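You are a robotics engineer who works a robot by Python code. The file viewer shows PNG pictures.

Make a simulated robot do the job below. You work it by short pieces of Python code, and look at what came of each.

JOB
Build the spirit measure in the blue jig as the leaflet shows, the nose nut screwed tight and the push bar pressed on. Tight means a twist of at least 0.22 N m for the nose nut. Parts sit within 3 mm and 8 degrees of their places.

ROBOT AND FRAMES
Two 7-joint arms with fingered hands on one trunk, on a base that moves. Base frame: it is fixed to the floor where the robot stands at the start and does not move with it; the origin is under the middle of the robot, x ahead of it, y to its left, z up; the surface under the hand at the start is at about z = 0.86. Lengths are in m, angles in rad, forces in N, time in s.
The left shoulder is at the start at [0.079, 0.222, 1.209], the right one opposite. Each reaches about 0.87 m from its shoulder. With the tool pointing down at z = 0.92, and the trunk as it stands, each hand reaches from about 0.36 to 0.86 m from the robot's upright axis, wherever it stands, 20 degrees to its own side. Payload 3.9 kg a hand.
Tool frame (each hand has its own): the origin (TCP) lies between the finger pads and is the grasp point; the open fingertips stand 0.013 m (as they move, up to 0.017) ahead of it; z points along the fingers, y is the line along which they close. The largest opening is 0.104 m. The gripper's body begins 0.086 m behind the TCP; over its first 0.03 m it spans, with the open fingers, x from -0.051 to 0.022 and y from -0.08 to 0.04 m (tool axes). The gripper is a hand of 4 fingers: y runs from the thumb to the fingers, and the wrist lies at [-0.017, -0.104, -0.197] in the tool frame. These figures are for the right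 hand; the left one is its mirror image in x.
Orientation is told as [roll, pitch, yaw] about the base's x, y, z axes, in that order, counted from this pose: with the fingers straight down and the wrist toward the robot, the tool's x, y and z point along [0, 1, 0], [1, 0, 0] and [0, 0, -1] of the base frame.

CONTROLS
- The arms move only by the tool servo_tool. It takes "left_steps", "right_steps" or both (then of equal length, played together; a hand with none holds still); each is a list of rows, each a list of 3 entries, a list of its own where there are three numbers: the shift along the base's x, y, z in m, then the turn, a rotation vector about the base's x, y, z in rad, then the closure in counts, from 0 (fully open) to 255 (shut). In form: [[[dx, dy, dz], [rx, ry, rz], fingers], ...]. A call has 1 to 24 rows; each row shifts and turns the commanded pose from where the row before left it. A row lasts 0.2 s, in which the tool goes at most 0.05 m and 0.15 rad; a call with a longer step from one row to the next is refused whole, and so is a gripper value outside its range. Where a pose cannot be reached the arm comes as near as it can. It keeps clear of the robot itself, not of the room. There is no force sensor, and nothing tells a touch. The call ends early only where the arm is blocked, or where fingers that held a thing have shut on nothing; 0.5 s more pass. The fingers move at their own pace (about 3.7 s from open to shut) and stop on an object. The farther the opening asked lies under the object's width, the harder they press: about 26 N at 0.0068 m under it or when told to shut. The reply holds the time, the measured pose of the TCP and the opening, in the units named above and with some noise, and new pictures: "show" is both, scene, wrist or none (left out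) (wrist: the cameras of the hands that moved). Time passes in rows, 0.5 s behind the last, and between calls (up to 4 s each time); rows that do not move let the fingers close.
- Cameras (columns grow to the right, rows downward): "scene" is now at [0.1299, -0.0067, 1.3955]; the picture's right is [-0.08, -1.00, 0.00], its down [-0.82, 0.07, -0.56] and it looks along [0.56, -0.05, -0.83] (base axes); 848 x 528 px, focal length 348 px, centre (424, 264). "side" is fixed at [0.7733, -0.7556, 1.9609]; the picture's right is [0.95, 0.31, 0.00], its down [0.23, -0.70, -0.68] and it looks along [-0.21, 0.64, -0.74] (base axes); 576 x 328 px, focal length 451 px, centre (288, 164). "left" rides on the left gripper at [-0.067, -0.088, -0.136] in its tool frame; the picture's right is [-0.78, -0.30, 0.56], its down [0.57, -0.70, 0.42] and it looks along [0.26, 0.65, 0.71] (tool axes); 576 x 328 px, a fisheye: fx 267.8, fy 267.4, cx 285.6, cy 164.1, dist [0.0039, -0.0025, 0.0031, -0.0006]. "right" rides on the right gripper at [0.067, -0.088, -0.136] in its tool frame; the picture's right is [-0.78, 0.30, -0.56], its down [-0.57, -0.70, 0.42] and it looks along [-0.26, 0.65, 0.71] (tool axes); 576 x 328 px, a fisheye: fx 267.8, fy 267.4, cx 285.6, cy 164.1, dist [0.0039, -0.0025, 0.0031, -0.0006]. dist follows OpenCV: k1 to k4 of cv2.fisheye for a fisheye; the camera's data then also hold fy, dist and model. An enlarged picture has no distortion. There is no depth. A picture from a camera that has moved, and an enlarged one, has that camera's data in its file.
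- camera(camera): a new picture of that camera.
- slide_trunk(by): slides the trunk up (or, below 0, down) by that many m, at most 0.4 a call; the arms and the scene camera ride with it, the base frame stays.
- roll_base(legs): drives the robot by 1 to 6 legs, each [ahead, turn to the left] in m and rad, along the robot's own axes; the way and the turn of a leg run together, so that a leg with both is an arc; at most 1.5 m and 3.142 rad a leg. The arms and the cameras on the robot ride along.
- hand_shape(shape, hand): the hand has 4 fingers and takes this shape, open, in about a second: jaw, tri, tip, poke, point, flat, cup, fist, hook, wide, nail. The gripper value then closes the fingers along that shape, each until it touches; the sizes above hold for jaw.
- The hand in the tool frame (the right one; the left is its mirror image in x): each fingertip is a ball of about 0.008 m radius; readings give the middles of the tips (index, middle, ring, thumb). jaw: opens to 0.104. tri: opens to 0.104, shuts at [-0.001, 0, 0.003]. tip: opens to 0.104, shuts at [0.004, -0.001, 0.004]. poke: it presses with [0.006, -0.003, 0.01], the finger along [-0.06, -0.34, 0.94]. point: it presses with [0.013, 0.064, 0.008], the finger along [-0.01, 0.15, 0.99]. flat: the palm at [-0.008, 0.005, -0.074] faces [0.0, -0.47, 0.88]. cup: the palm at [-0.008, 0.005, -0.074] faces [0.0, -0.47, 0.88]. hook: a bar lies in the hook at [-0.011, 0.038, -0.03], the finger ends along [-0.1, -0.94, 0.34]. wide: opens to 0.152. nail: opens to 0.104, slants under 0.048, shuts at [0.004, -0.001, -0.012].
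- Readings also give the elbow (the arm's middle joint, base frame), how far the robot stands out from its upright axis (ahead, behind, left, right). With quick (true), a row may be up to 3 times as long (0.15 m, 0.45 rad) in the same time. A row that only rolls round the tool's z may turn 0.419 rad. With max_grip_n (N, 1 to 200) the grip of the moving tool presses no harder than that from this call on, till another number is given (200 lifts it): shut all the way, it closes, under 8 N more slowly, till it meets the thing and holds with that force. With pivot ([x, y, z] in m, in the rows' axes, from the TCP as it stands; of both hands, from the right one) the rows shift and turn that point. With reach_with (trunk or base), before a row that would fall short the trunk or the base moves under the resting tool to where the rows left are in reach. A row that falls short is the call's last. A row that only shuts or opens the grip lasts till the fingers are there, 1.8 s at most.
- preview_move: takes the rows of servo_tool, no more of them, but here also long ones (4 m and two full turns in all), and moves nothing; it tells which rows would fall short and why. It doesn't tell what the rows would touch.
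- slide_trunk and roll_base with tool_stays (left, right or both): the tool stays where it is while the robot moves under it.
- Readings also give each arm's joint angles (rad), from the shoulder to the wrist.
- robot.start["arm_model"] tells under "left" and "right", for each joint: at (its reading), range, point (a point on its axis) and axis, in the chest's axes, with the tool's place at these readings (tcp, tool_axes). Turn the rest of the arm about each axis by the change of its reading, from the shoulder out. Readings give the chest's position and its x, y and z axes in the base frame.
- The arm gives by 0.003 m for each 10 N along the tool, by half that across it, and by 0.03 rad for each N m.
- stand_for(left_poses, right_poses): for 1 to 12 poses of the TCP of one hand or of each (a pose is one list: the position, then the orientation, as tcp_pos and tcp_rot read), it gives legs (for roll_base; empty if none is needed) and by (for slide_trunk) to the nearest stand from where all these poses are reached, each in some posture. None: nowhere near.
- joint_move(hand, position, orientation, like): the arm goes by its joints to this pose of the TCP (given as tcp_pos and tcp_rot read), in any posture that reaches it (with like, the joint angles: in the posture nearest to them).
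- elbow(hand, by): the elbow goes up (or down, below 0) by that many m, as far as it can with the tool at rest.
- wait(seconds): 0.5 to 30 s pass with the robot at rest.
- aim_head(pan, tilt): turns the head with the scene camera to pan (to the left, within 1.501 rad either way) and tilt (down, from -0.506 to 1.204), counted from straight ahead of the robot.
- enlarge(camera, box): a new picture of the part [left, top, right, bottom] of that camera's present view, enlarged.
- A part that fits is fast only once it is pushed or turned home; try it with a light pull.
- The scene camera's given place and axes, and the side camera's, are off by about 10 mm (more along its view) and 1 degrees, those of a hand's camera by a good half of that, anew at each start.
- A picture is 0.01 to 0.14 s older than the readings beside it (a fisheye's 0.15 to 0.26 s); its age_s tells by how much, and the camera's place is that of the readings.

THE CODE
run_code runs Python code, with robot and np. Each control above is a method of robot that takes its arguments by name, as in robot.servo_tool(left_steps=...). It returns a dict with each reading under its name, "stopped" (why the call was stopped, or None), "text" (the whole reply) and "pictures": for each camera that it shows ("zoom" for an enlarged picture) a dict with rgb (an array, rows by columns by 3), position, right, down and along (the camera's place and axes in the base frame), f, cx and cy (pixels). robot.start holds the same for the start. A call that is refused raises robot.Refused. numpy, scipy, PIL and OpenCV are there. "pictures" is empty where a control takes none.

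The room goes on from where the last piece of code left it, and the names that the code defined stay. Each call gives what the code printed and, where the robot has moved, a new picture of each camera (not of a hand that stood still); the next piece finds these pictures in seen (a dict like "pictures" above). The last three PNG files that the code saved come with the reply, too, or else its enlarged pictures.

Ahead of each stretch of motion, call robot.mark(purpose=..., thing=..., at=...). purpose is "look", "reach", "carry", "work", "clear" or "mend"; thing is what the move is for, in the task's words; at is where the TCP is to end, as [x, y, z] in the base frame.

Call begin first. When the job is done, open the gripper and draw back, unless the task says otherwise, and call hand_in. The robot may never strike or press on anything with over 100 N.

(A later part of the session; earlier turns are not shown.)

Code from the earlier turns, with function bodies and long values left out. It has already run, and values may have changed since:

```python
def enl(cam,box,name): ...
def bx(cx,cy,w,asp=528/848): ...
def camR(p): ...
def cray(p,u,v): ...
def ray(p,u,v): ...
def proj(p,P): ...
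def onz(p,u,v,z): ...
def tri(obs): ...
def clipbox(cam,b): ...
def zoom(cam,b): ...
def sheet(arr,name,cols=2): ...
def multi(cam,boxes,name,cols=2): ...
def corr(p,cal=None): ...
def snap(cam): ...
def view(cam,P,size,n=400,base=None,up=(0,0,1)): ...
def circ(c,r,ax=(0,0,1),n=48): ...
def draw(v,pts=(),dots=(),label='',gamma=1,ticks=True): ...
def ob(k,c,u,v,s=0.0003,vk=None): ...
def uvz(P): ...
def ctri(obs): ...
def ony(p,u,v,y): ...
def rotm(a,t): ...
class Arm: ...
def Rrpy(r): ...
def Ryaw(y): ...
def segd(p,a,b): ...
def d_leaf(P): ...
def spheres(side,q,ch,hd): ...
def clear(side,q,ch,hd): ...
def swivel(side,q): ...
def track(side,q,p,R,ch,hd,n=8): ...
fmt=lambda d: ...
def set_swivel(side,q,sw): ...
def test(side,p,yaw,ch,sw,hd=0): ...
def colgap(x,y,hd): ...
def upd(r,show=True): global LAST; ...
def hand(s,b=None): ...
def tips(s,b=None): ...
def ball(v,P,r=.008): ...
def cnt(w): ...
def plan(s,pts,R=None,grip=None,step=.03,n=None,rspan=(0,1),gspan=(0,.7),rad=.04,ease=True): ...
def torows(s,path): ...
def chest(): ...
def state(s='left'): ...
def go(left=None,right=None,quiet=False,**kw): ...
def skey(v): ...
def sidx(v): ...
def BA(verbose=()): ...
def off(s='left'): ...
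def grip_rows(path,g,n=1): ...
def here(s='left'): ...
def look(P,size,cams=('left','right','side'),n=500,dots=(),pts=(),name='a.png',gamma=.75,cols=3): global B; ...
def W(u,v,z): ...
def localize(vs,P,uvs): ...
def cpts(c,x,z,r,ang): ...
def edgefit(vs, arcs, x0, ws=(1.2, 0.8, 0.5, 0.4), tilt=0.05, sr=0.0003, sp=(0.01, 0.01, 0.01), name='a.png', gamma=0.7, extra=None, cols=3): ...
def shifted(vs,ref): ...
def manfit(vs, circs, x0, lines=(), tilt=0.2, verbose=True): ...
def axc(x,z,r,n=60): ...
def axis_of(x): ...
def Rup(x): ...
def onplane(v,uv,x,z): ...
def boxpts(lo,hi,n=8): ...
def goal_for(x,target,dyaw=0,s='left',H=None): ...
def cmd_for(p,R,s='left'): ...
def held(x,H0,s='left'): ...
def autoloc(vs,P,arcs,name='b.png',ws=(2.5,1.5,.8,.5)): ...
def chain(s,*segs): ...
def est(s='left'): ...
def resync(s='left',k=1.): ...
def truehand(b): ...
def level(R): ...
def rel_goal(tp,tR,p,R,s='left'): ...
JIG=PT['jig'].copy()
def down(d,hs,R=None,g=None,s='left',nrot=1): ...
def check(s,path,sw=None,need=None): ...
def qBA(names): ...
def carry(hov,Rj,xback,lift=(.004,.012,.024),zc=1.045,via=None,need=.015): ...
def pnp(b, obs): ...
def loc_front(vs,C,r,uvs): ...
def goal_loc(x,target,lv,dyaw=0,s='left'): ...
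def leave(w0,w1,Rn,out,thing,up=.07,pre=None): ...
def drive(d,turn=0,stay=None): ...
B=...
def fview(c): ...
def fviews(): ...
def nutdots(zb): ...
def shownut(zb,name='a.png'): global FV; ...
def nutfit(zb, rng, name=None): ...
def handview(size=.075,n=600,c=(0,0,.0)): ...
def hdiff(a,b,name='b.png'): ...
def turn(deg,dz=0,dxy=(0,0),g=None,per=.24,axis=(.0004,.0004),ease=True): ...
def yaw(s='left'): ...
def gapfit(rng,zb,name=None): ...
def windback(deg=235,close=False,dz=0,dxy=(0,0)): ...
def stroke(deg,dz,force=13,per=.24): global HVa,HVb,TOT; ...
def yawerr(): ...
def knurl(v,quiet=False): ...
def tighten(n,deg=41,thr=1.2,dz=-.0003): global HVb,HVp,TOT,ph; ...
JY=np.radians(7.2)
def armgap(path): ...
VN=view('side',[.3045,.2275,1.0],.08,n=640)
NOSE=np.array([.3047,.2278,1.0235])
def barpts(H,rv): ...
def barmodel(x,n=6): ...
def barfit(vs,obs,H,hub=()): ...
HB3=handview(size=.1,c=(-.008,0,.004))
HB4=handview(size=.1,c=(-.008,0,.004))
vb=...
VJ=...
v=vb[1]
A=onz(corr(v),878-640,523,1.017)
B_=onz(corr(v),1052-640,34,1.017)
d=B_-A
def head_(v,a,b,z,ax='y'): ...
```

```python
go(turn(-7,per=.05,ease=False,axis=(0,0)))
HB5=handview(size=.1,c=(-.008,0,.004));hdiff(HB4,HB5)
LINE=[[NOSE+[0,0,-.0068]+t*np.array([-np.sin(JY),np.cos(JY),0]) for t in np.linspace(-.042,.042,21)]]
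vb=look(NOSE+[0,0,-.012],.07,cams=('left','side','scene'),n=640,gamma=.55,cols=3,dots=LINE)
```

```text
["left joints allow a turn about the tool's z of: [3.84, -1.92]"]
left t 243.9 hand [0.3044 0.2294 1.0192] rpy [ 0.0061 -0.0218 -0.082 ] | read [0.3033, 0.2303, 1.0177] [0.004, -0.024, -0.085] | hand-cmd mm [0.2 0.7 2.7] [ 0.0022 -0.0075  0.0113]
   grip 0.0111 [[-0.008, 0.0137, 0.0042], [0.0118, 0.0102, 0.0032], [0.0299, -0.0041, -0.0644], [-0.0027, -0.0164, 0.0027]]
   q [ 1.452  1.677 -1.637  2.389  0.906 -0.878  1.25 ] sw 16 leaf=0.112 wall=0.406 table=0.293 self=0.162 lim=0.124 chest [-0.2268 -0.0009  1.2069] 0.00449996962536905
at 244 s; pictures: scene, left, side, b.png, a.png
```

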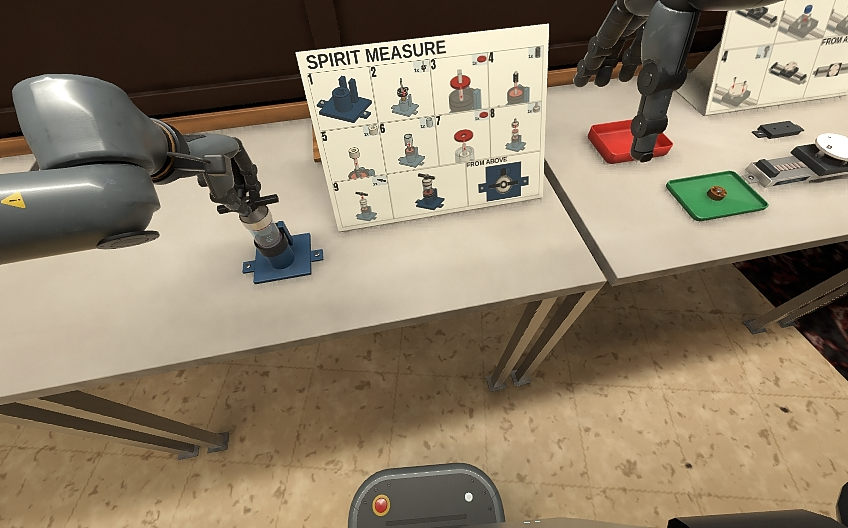

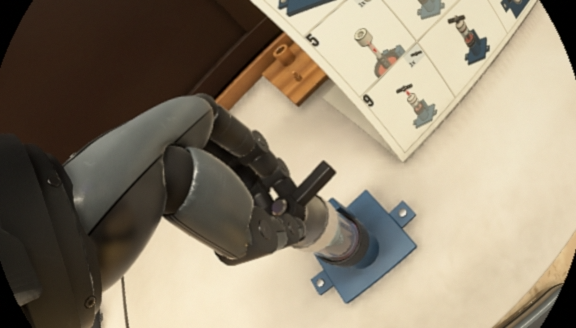

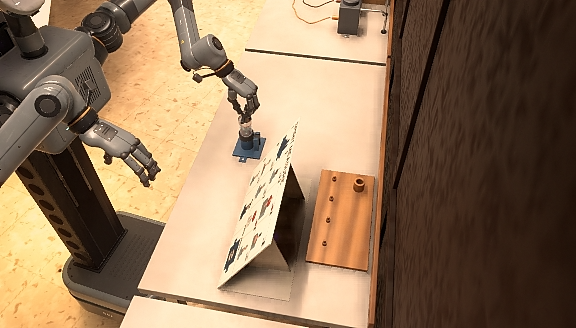

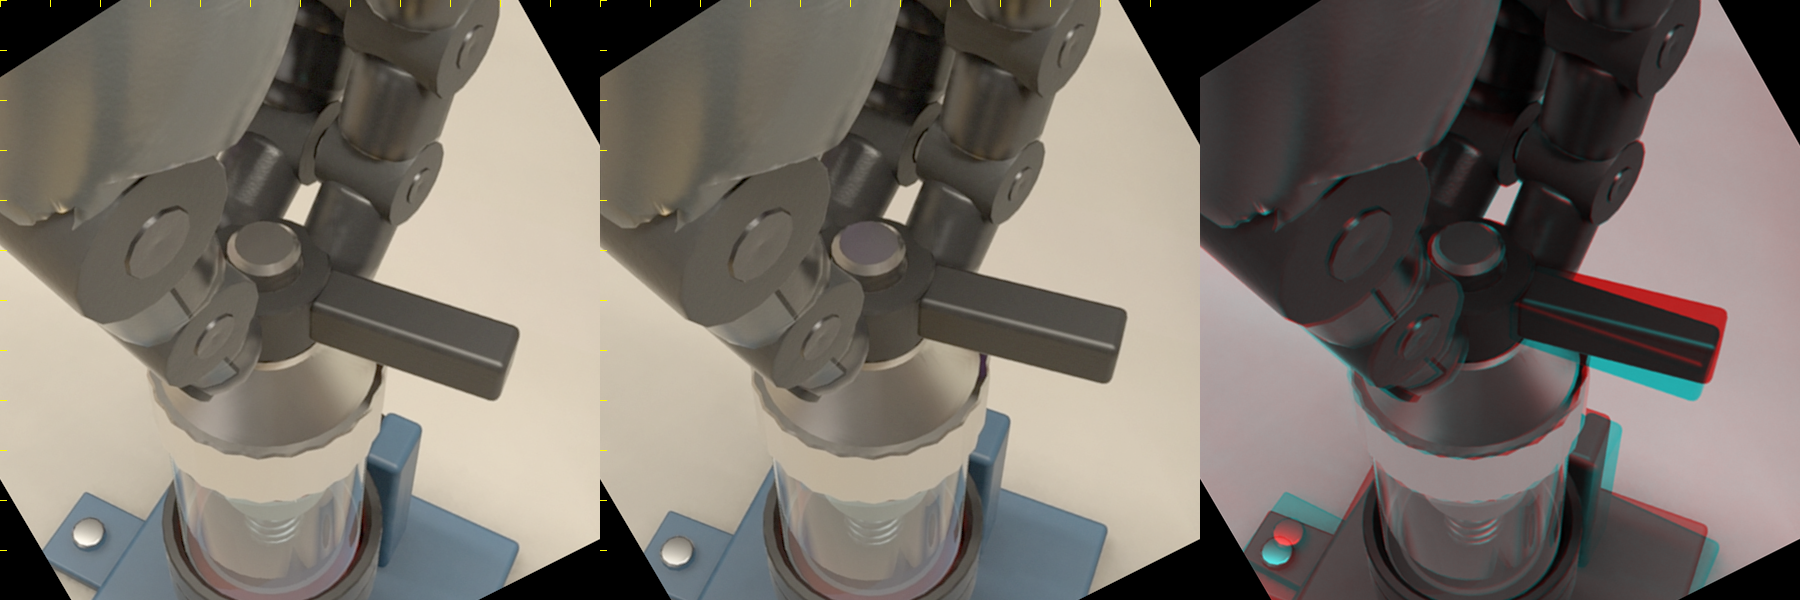

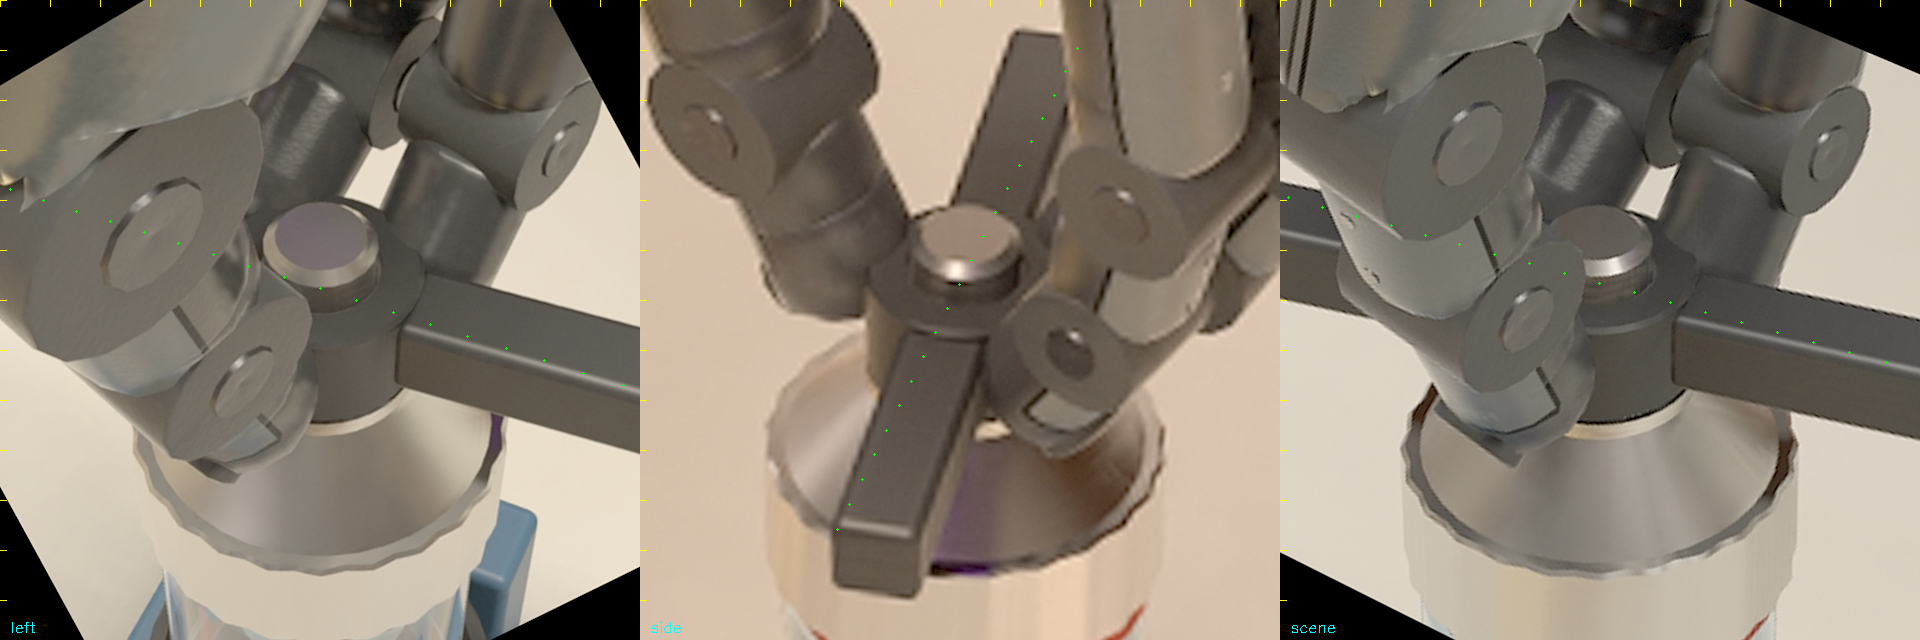

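```python
G0=view('scene',NOSE+[0,0,-.012],.036,n=640);S_0=view('scene',[.3047,.2278,.965],.14,n=640)
go(turn(3,dz=-.005,per=.02,ease=False,axis=(0,0)))
G1=view('scene',NOSE+[0,0,-.012],.036,n=640);hdiff(G0,G1,'a.png')
HB6=handview(size=.1,c=(-.008,0,.004));hdiff(HB5,HB6)
```

```text
["left joints allow a turn about the tool's z of: [4.014, -1.92]"]
left t 245.0 hand [0.3038 0.2291 1.0168] rpy [ 0.0087 -0.0228 -0.0334] | read [0.3036, 0.2299, 1.0162] [0.009, -0.021, -0.033] | hand-cmd mm [-0.4  0.5  5.3] [ 0.0052 -0.0085  0.0076]
   grip 0.0115 [[-0.008, 0.0137, 0.0042], [0.0114, 0.0086, 0.0032], [0.0299, -0.0041, -0.0644], [-0.0008, -0.0161, 0.0023]]
   q [ 1.447  1.66  -1.634  2.389  0.881 -0.922  1.311] sw 16 leaf=0.112 wall=0.406 table=0.291 self=0.161 lim=0.124 chest [-0.2273 -0.0025  1.2063] 0.00429997349796068
at 245 s; pictures: scene, side, a.png, b.png
```

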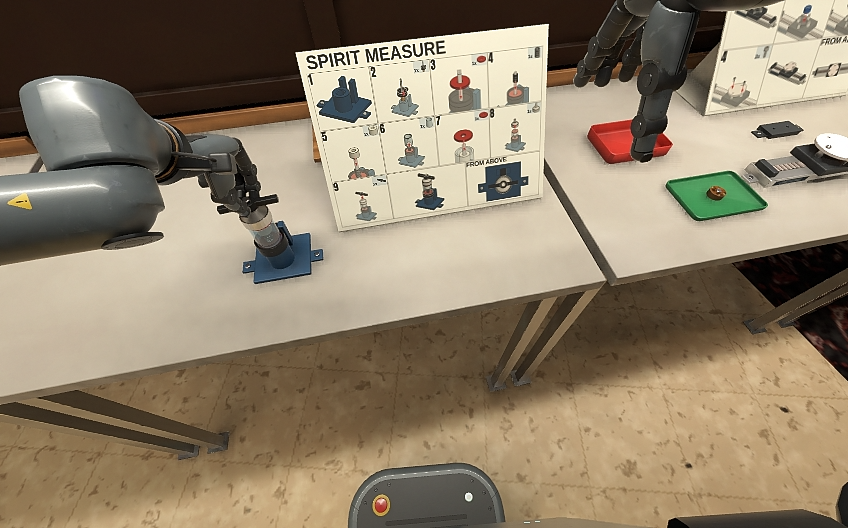

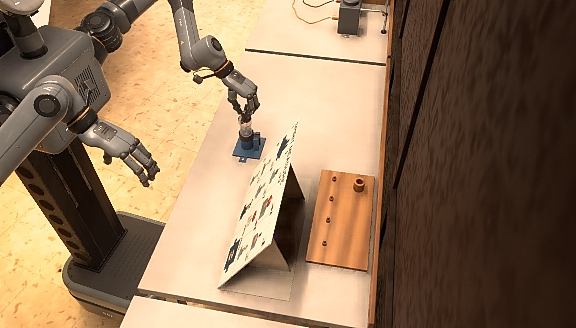

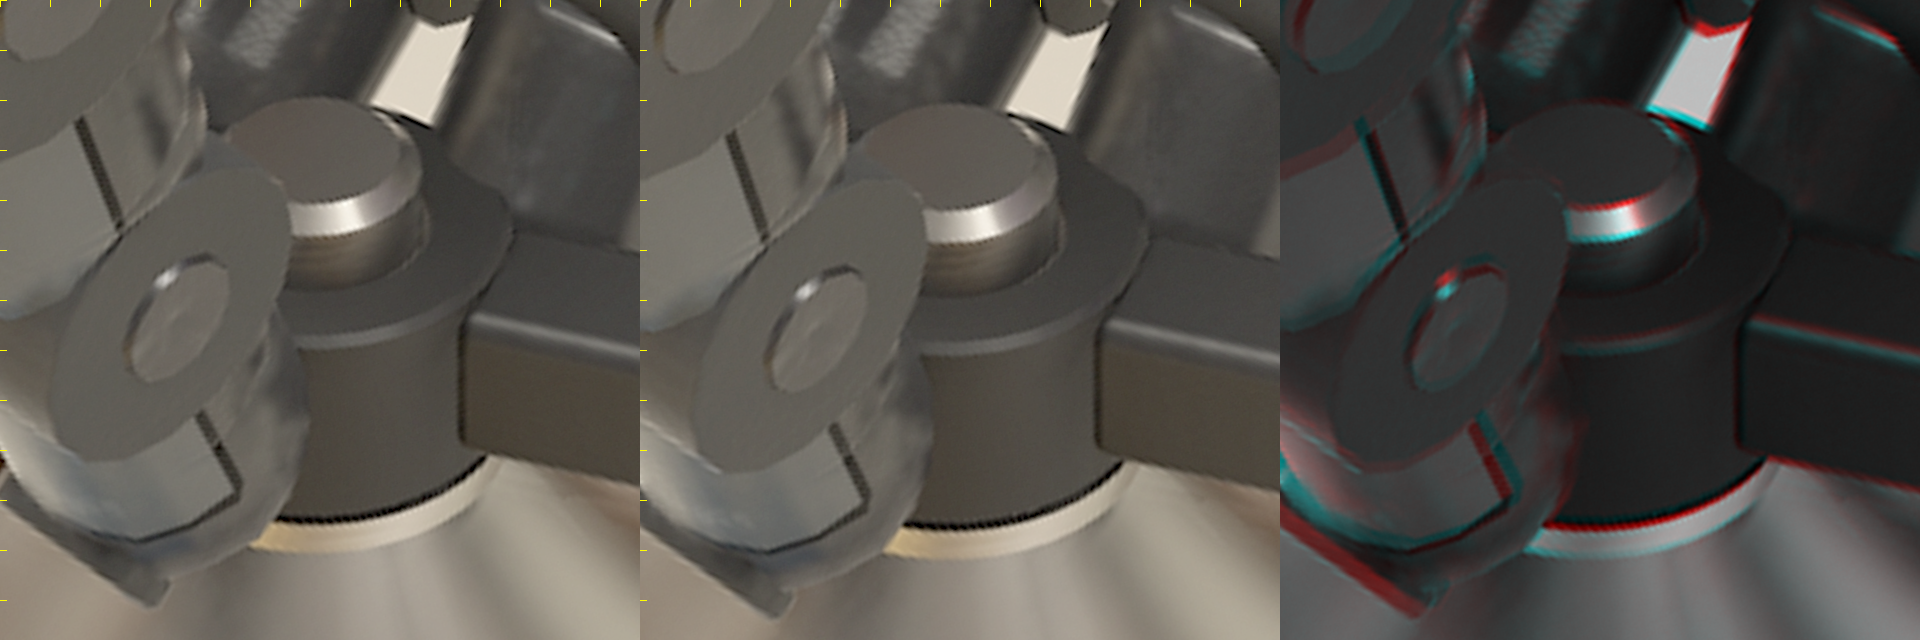

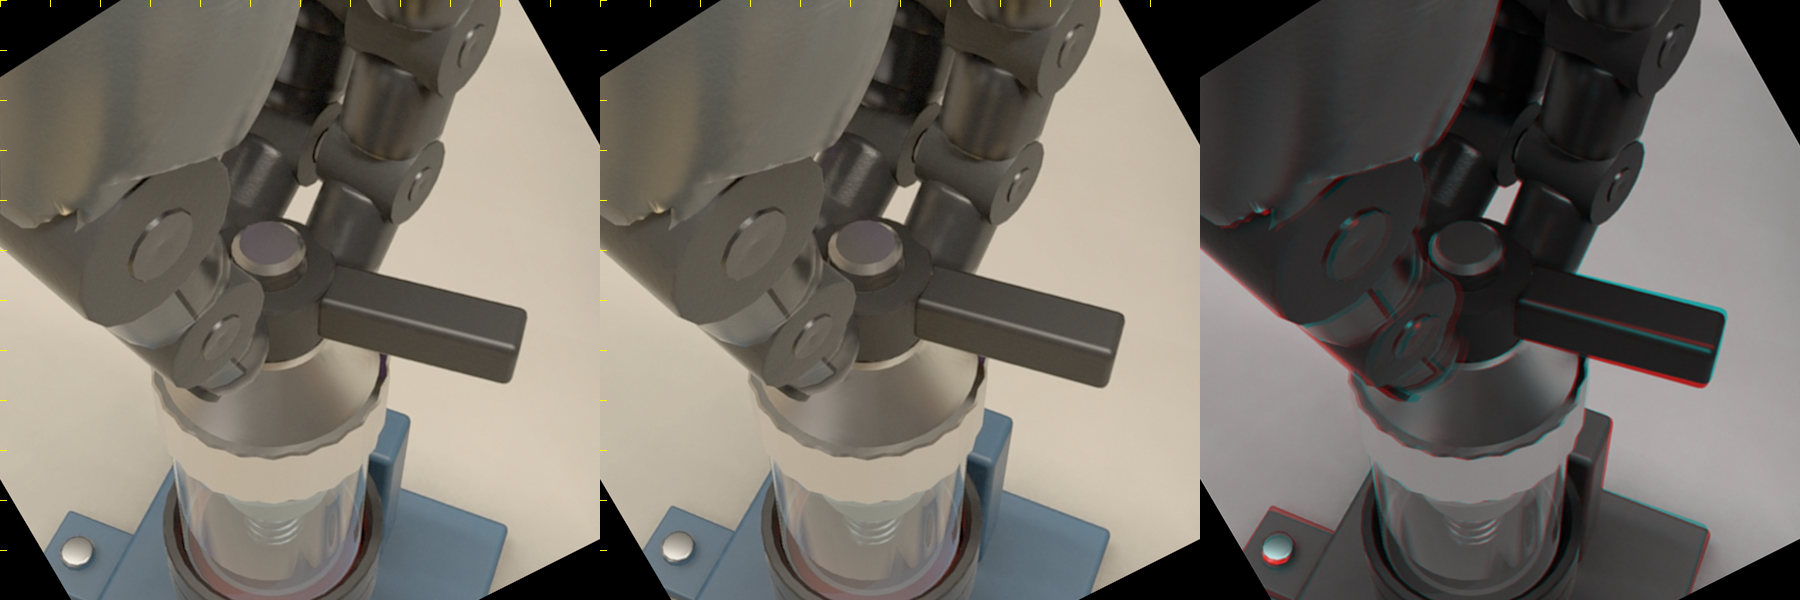

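```python
go(down([0,0],[.002,.004]))
G2=view('scene',NOSE+[0,0,-.012],.036,n=640)
S_1=view('side',[.3147,.2278,.97],.13,n=640)
go(down([0,0],[-.004,-.008,-.012,-.015]))
G3=view('scene',NOSE+[0,0,-.012],.036,n=640)
S_2=view('side',[.3147,.2278,.97],.13,n=640)
sheet([draw(g,gamma=.55) for g in(G1,G2,G3)],'a.png',3);hdiff(S_1,S_2)
```

```text
["left joints allow a turn about the tool's z of: [4.014, -1.92]"]
left t 245.6 hand [0.3041 0.2278 1.0159] rpy [ 0.0102 -0.0275 -0.0324] | read [0.3045, 0.2285, 1.014] [0.011, -0.03, -0.034] | hand-cmd mm [-0.1 -0.9  8.4] [ 0.0065 -0.0133  0.0087]
   grip 0.0126 [[-0.0074, 0.0132, 0.0046], [0.0107, 0.0092, 0.0019], [0.0299, -0.0041, -0.0644], [0.0015, -0.0178, 0.0023]]
   q [ 1.44   1.656 -1.634  2.386  0.869 -0.92   1.319] sw 16 leaf=0.113 wall=0.407 table=0.290 self=0.161 lim=0.127 chest [-0.2291 -0.0018  1.2076] 0.00449996962536905
["left joints allow a turn about the tool's z of: [4.014, -1.92]"]
left t 246.6 hand [0.3045 0.2277 1.0198] rpy [ 0.0058 -0.0106 -0.0294] | read [0.3041, 0.229, 1.0175] [0.007, -0.014, -0.032] | hand-cmd mm [ 0.3 -0.9 -2.7] [0.0027 0.0038 0.0116]
   grip 0.0108 [[-0.0075, 0.0142, 0.0038], [0.0108, 0.0101, 0.0041], [0.0299, -0.0041, -0.0644], [0.0011, -0.0157, 0.0026]]
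   q [ 1.452  1.663 -1.621  2.391  0.909 -0.934  1.3  ] sw 16 leaf=0.114 wall=0.405 table=0.295 self=0.161 lim=0.122 chest [-0.2257 -0.0007  1.2056] 0.004199975304261379
at 247 s; pictures: scene, side, a.png, b.png
```

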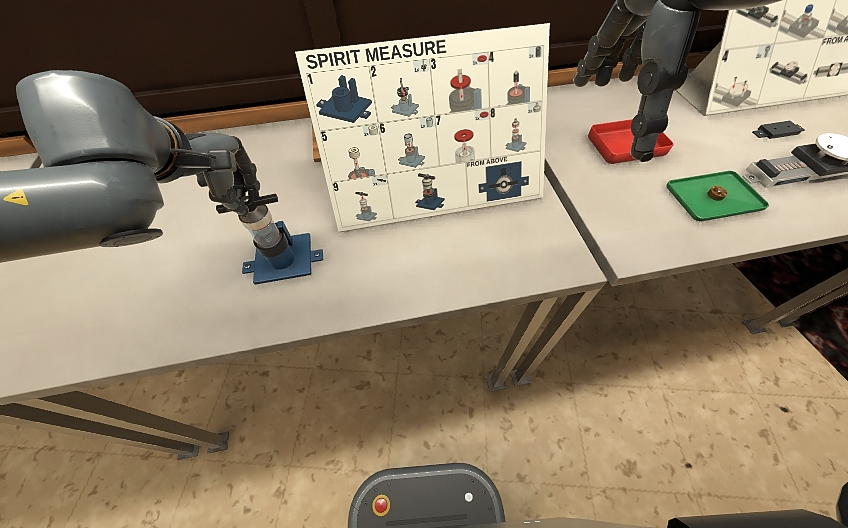

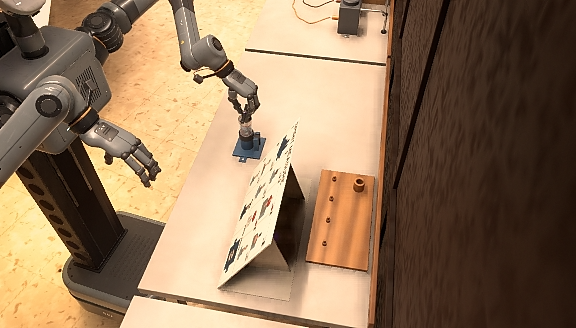

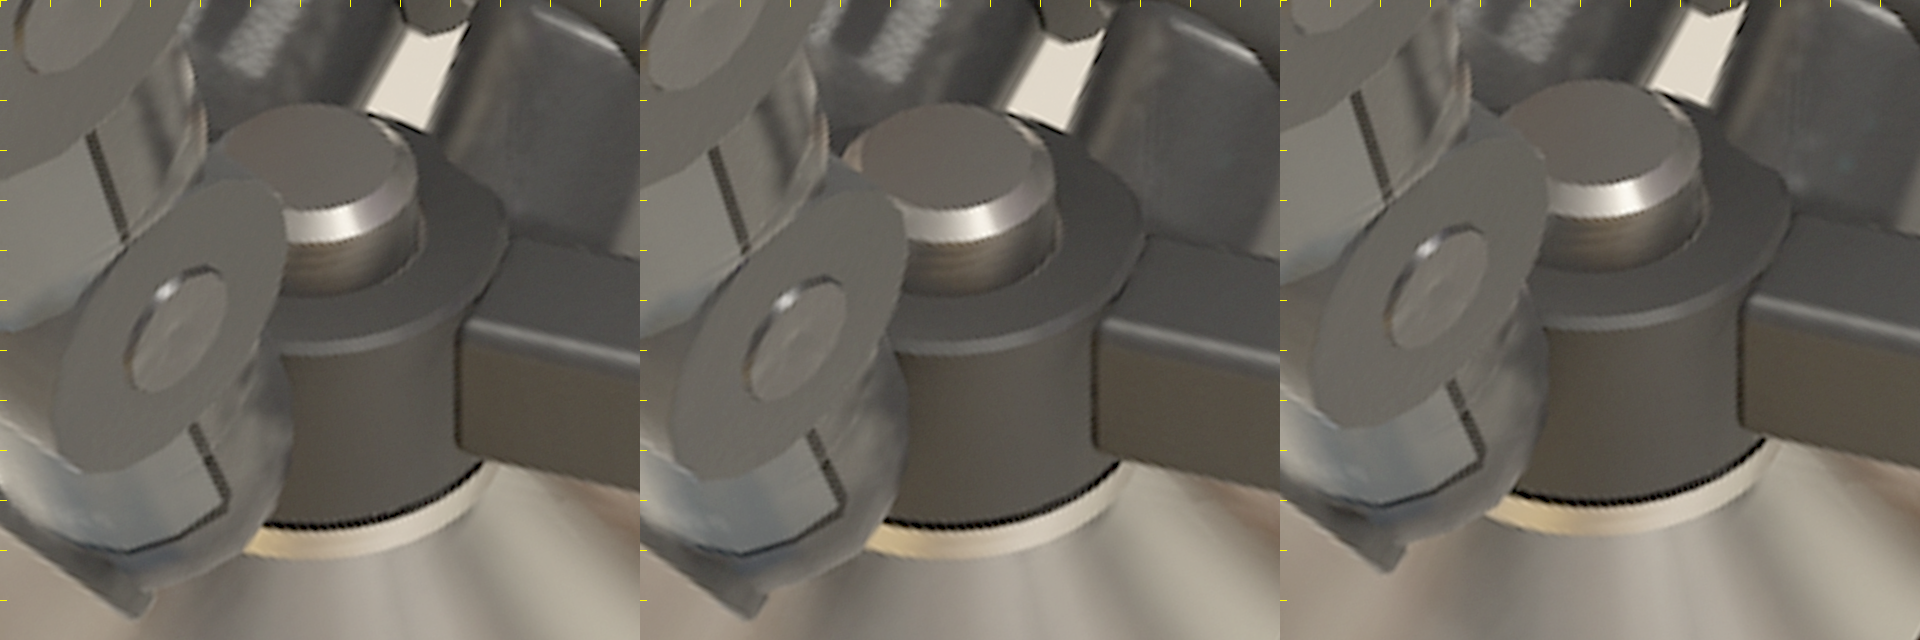

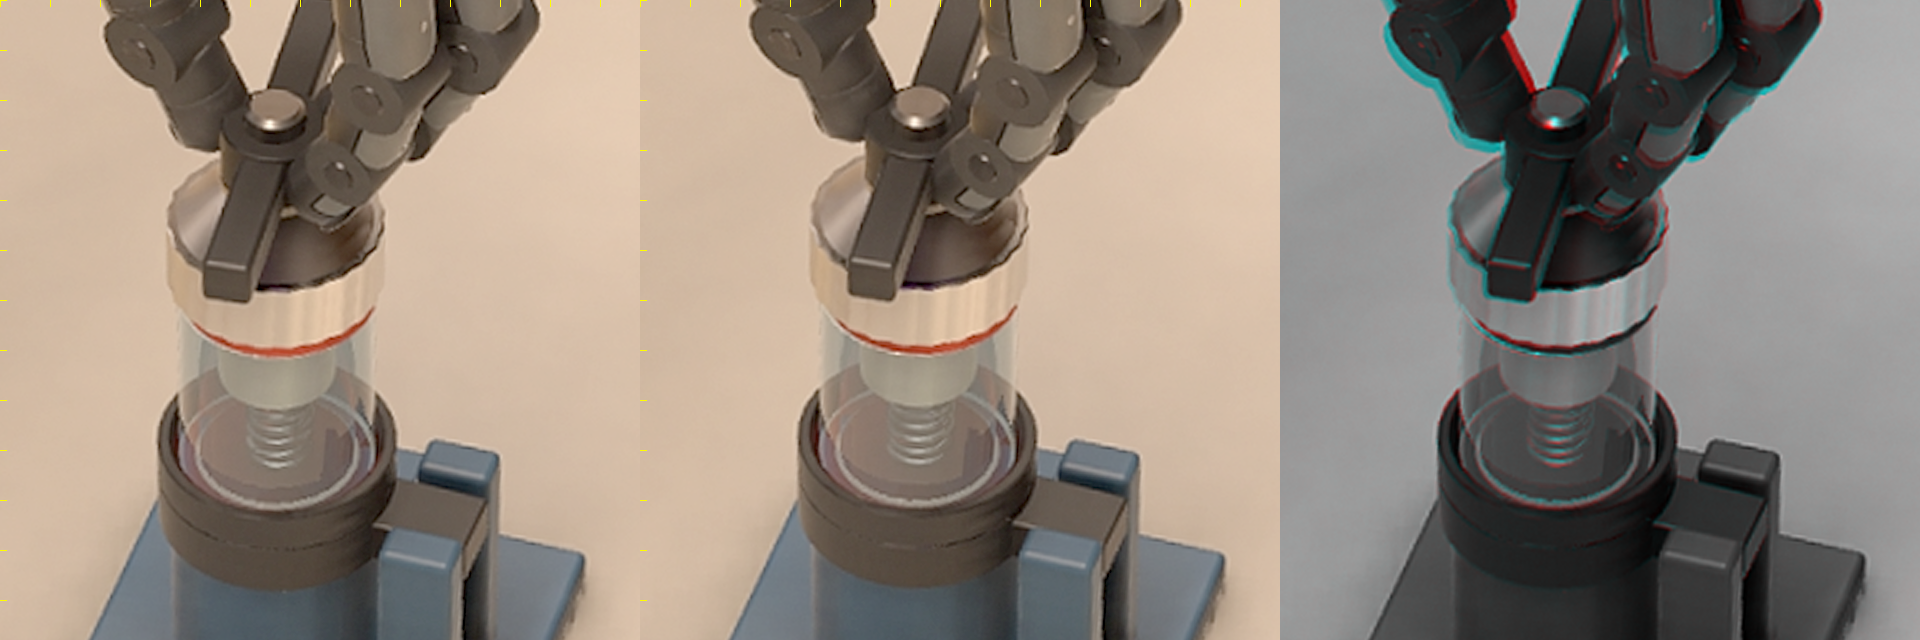

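```python
out=np.array([.295,.30,1.15])
ok=leave(.036,.07,Ryaw(0),out,'push bar',up=.06,pre=np.array([0,0,-.005]))
print(ok);state()
S_3=view('side',[.3147,.2278,.97],.13,n=640);hdiff(S_1,S_3)
vf=look(np.array([.3045,.2273,.955]),.2,cams=('left','scene','side'),n=640,gamma=.6)
```

```text
left 8 rows; min leaf=0.112 wall=0.405 table=0.295 self=0.162 lim=0.114 | end leaf=0.211 wall=0.405 table=0.328 self=0.184 lim=0.190 sw 12 [ 1.69  1.89 -1.46  2.32  1.46 -1.08  0.88] every row is in reach
["left joints allow a turn about the tool's z of: [3.491, -2.618]"]
True
left t 249.7 hand [0.2933 0.2983 1.1495] rpy [0.0015 0.0052 0.0014] | read [0.2928, 0.2992, 1.1478] [0.002, 0.003, 0.0] | hand-cmd mm [-1.7 -1.7 -0.5] [0.0015 0.0052 0.0014]
   grip 0.0715 [[-0.0113, 0.0424, 0.0043], [0.011, 0.0428, 0.0035], [0.0299, -0.0065, -0.0541], [0.0, -0.0447, 0.0031]]
   q [ 1.644  1.895 -1.415  2.33   1.463 -1.087  0.888] sw 12 leaf=0.212 wall=0.407 table=0.328 self=0.183 lim=0.183 chest [-0.2261 -0.0006  1.2068] 0.004399971605663162
at 250 s; pictures: scene, left, side, b.png, a.png
```

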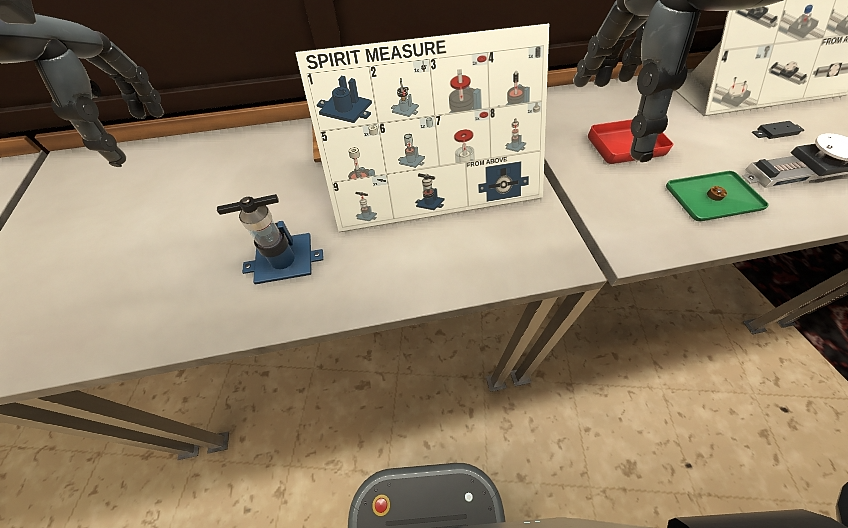

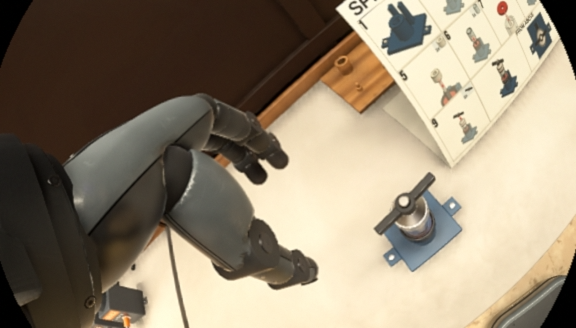

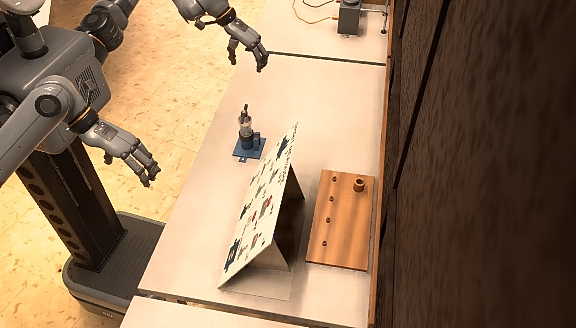

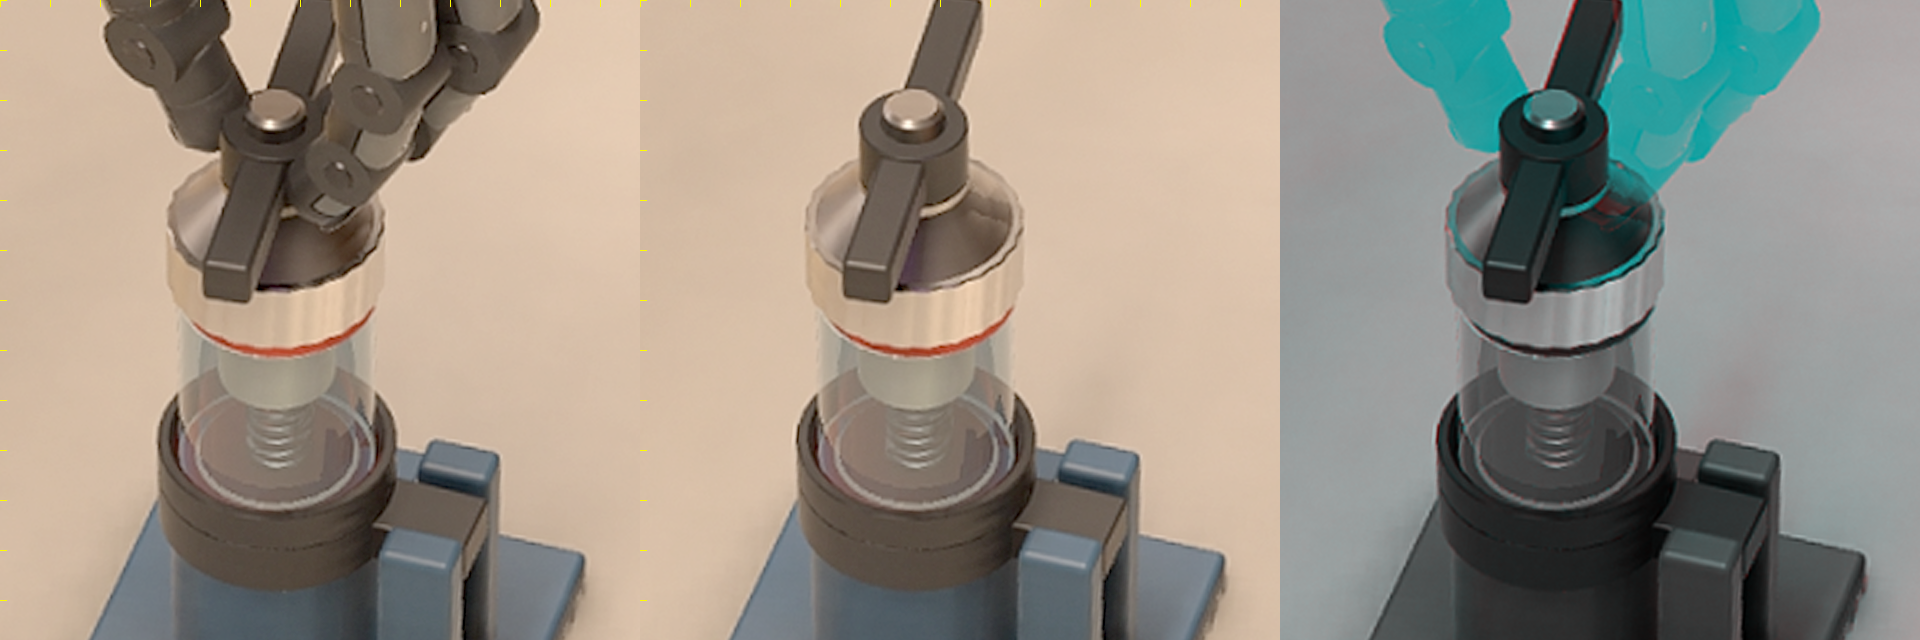

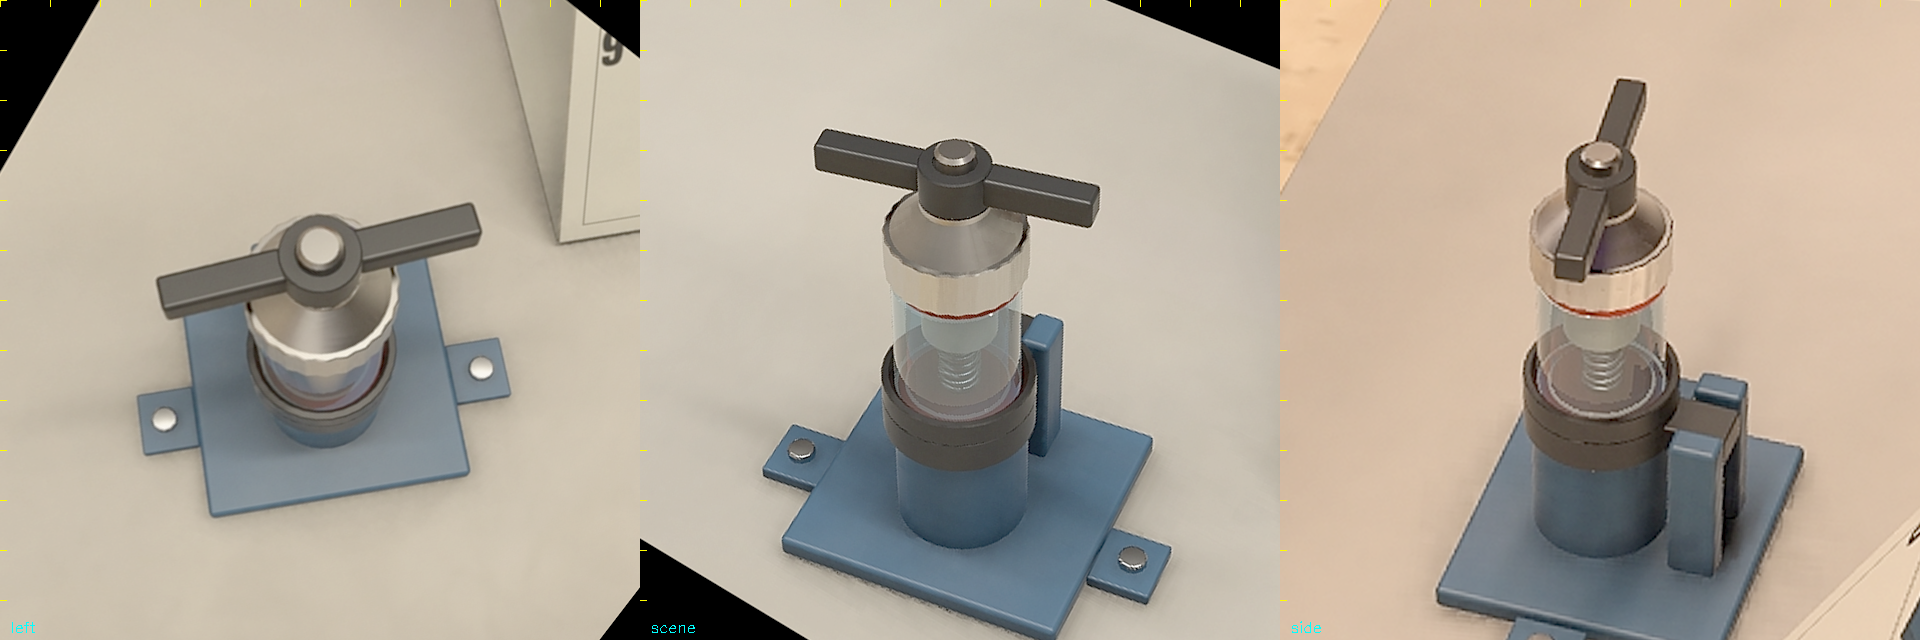

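```python
print('screws',head_(vf[0],(164.5,419),(481.5,368),.87),head_(vf[1],(802,448.5),(1132,557),.87))
print('bar',head_(vf[0],(160,276),(471,203),1.0165),head_(vf[1],(828,128.5),(1097,184),1.0165),head_(vf[2],(1570,257),(1632,80),1.0165))
print('nose top',ctri([(vf[0],320.5,246),(vf[1],954.5-640,150.5),(vf[2],1600.5-1280,153)]),'jig',JIG)
# did the nut keep its angle since it was tightened?
Vn=view('side',np.array([.3045,.2275,1.0]),.08,n=640);hdiff(VN,Vn,'a.png')
sheet([robot.start['pictures']['side']['rgb'],snap('side')['rgb']],'b.png',2) if 'side' in robot.start['pictures'] else None
```

```text
screws 7.32 7.34
bar 12.03 12.46 12.41
nose top (array([0.3037, 0.2275, 1.0231]), array([0.0011, 0.0002, 0.001 ])) jig [0.3045 0.2273 0.9123]
at 250 s; pictures: a.png, b.png
```

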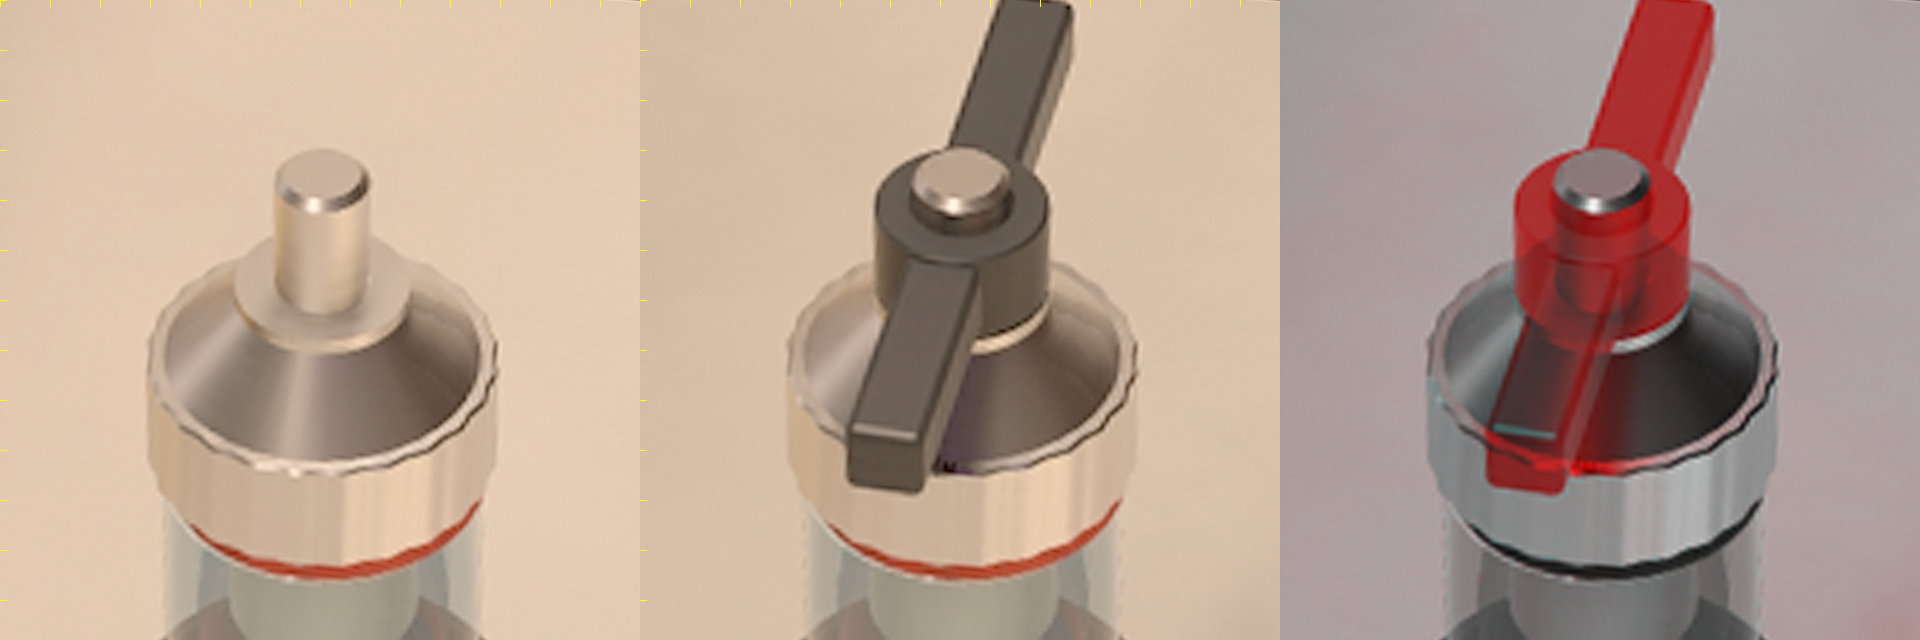

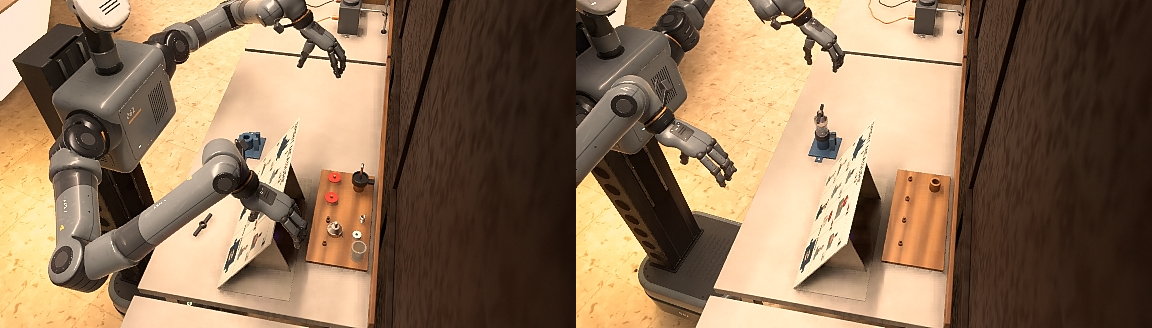

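Request:
hand_in()

```text
Handed in.
```

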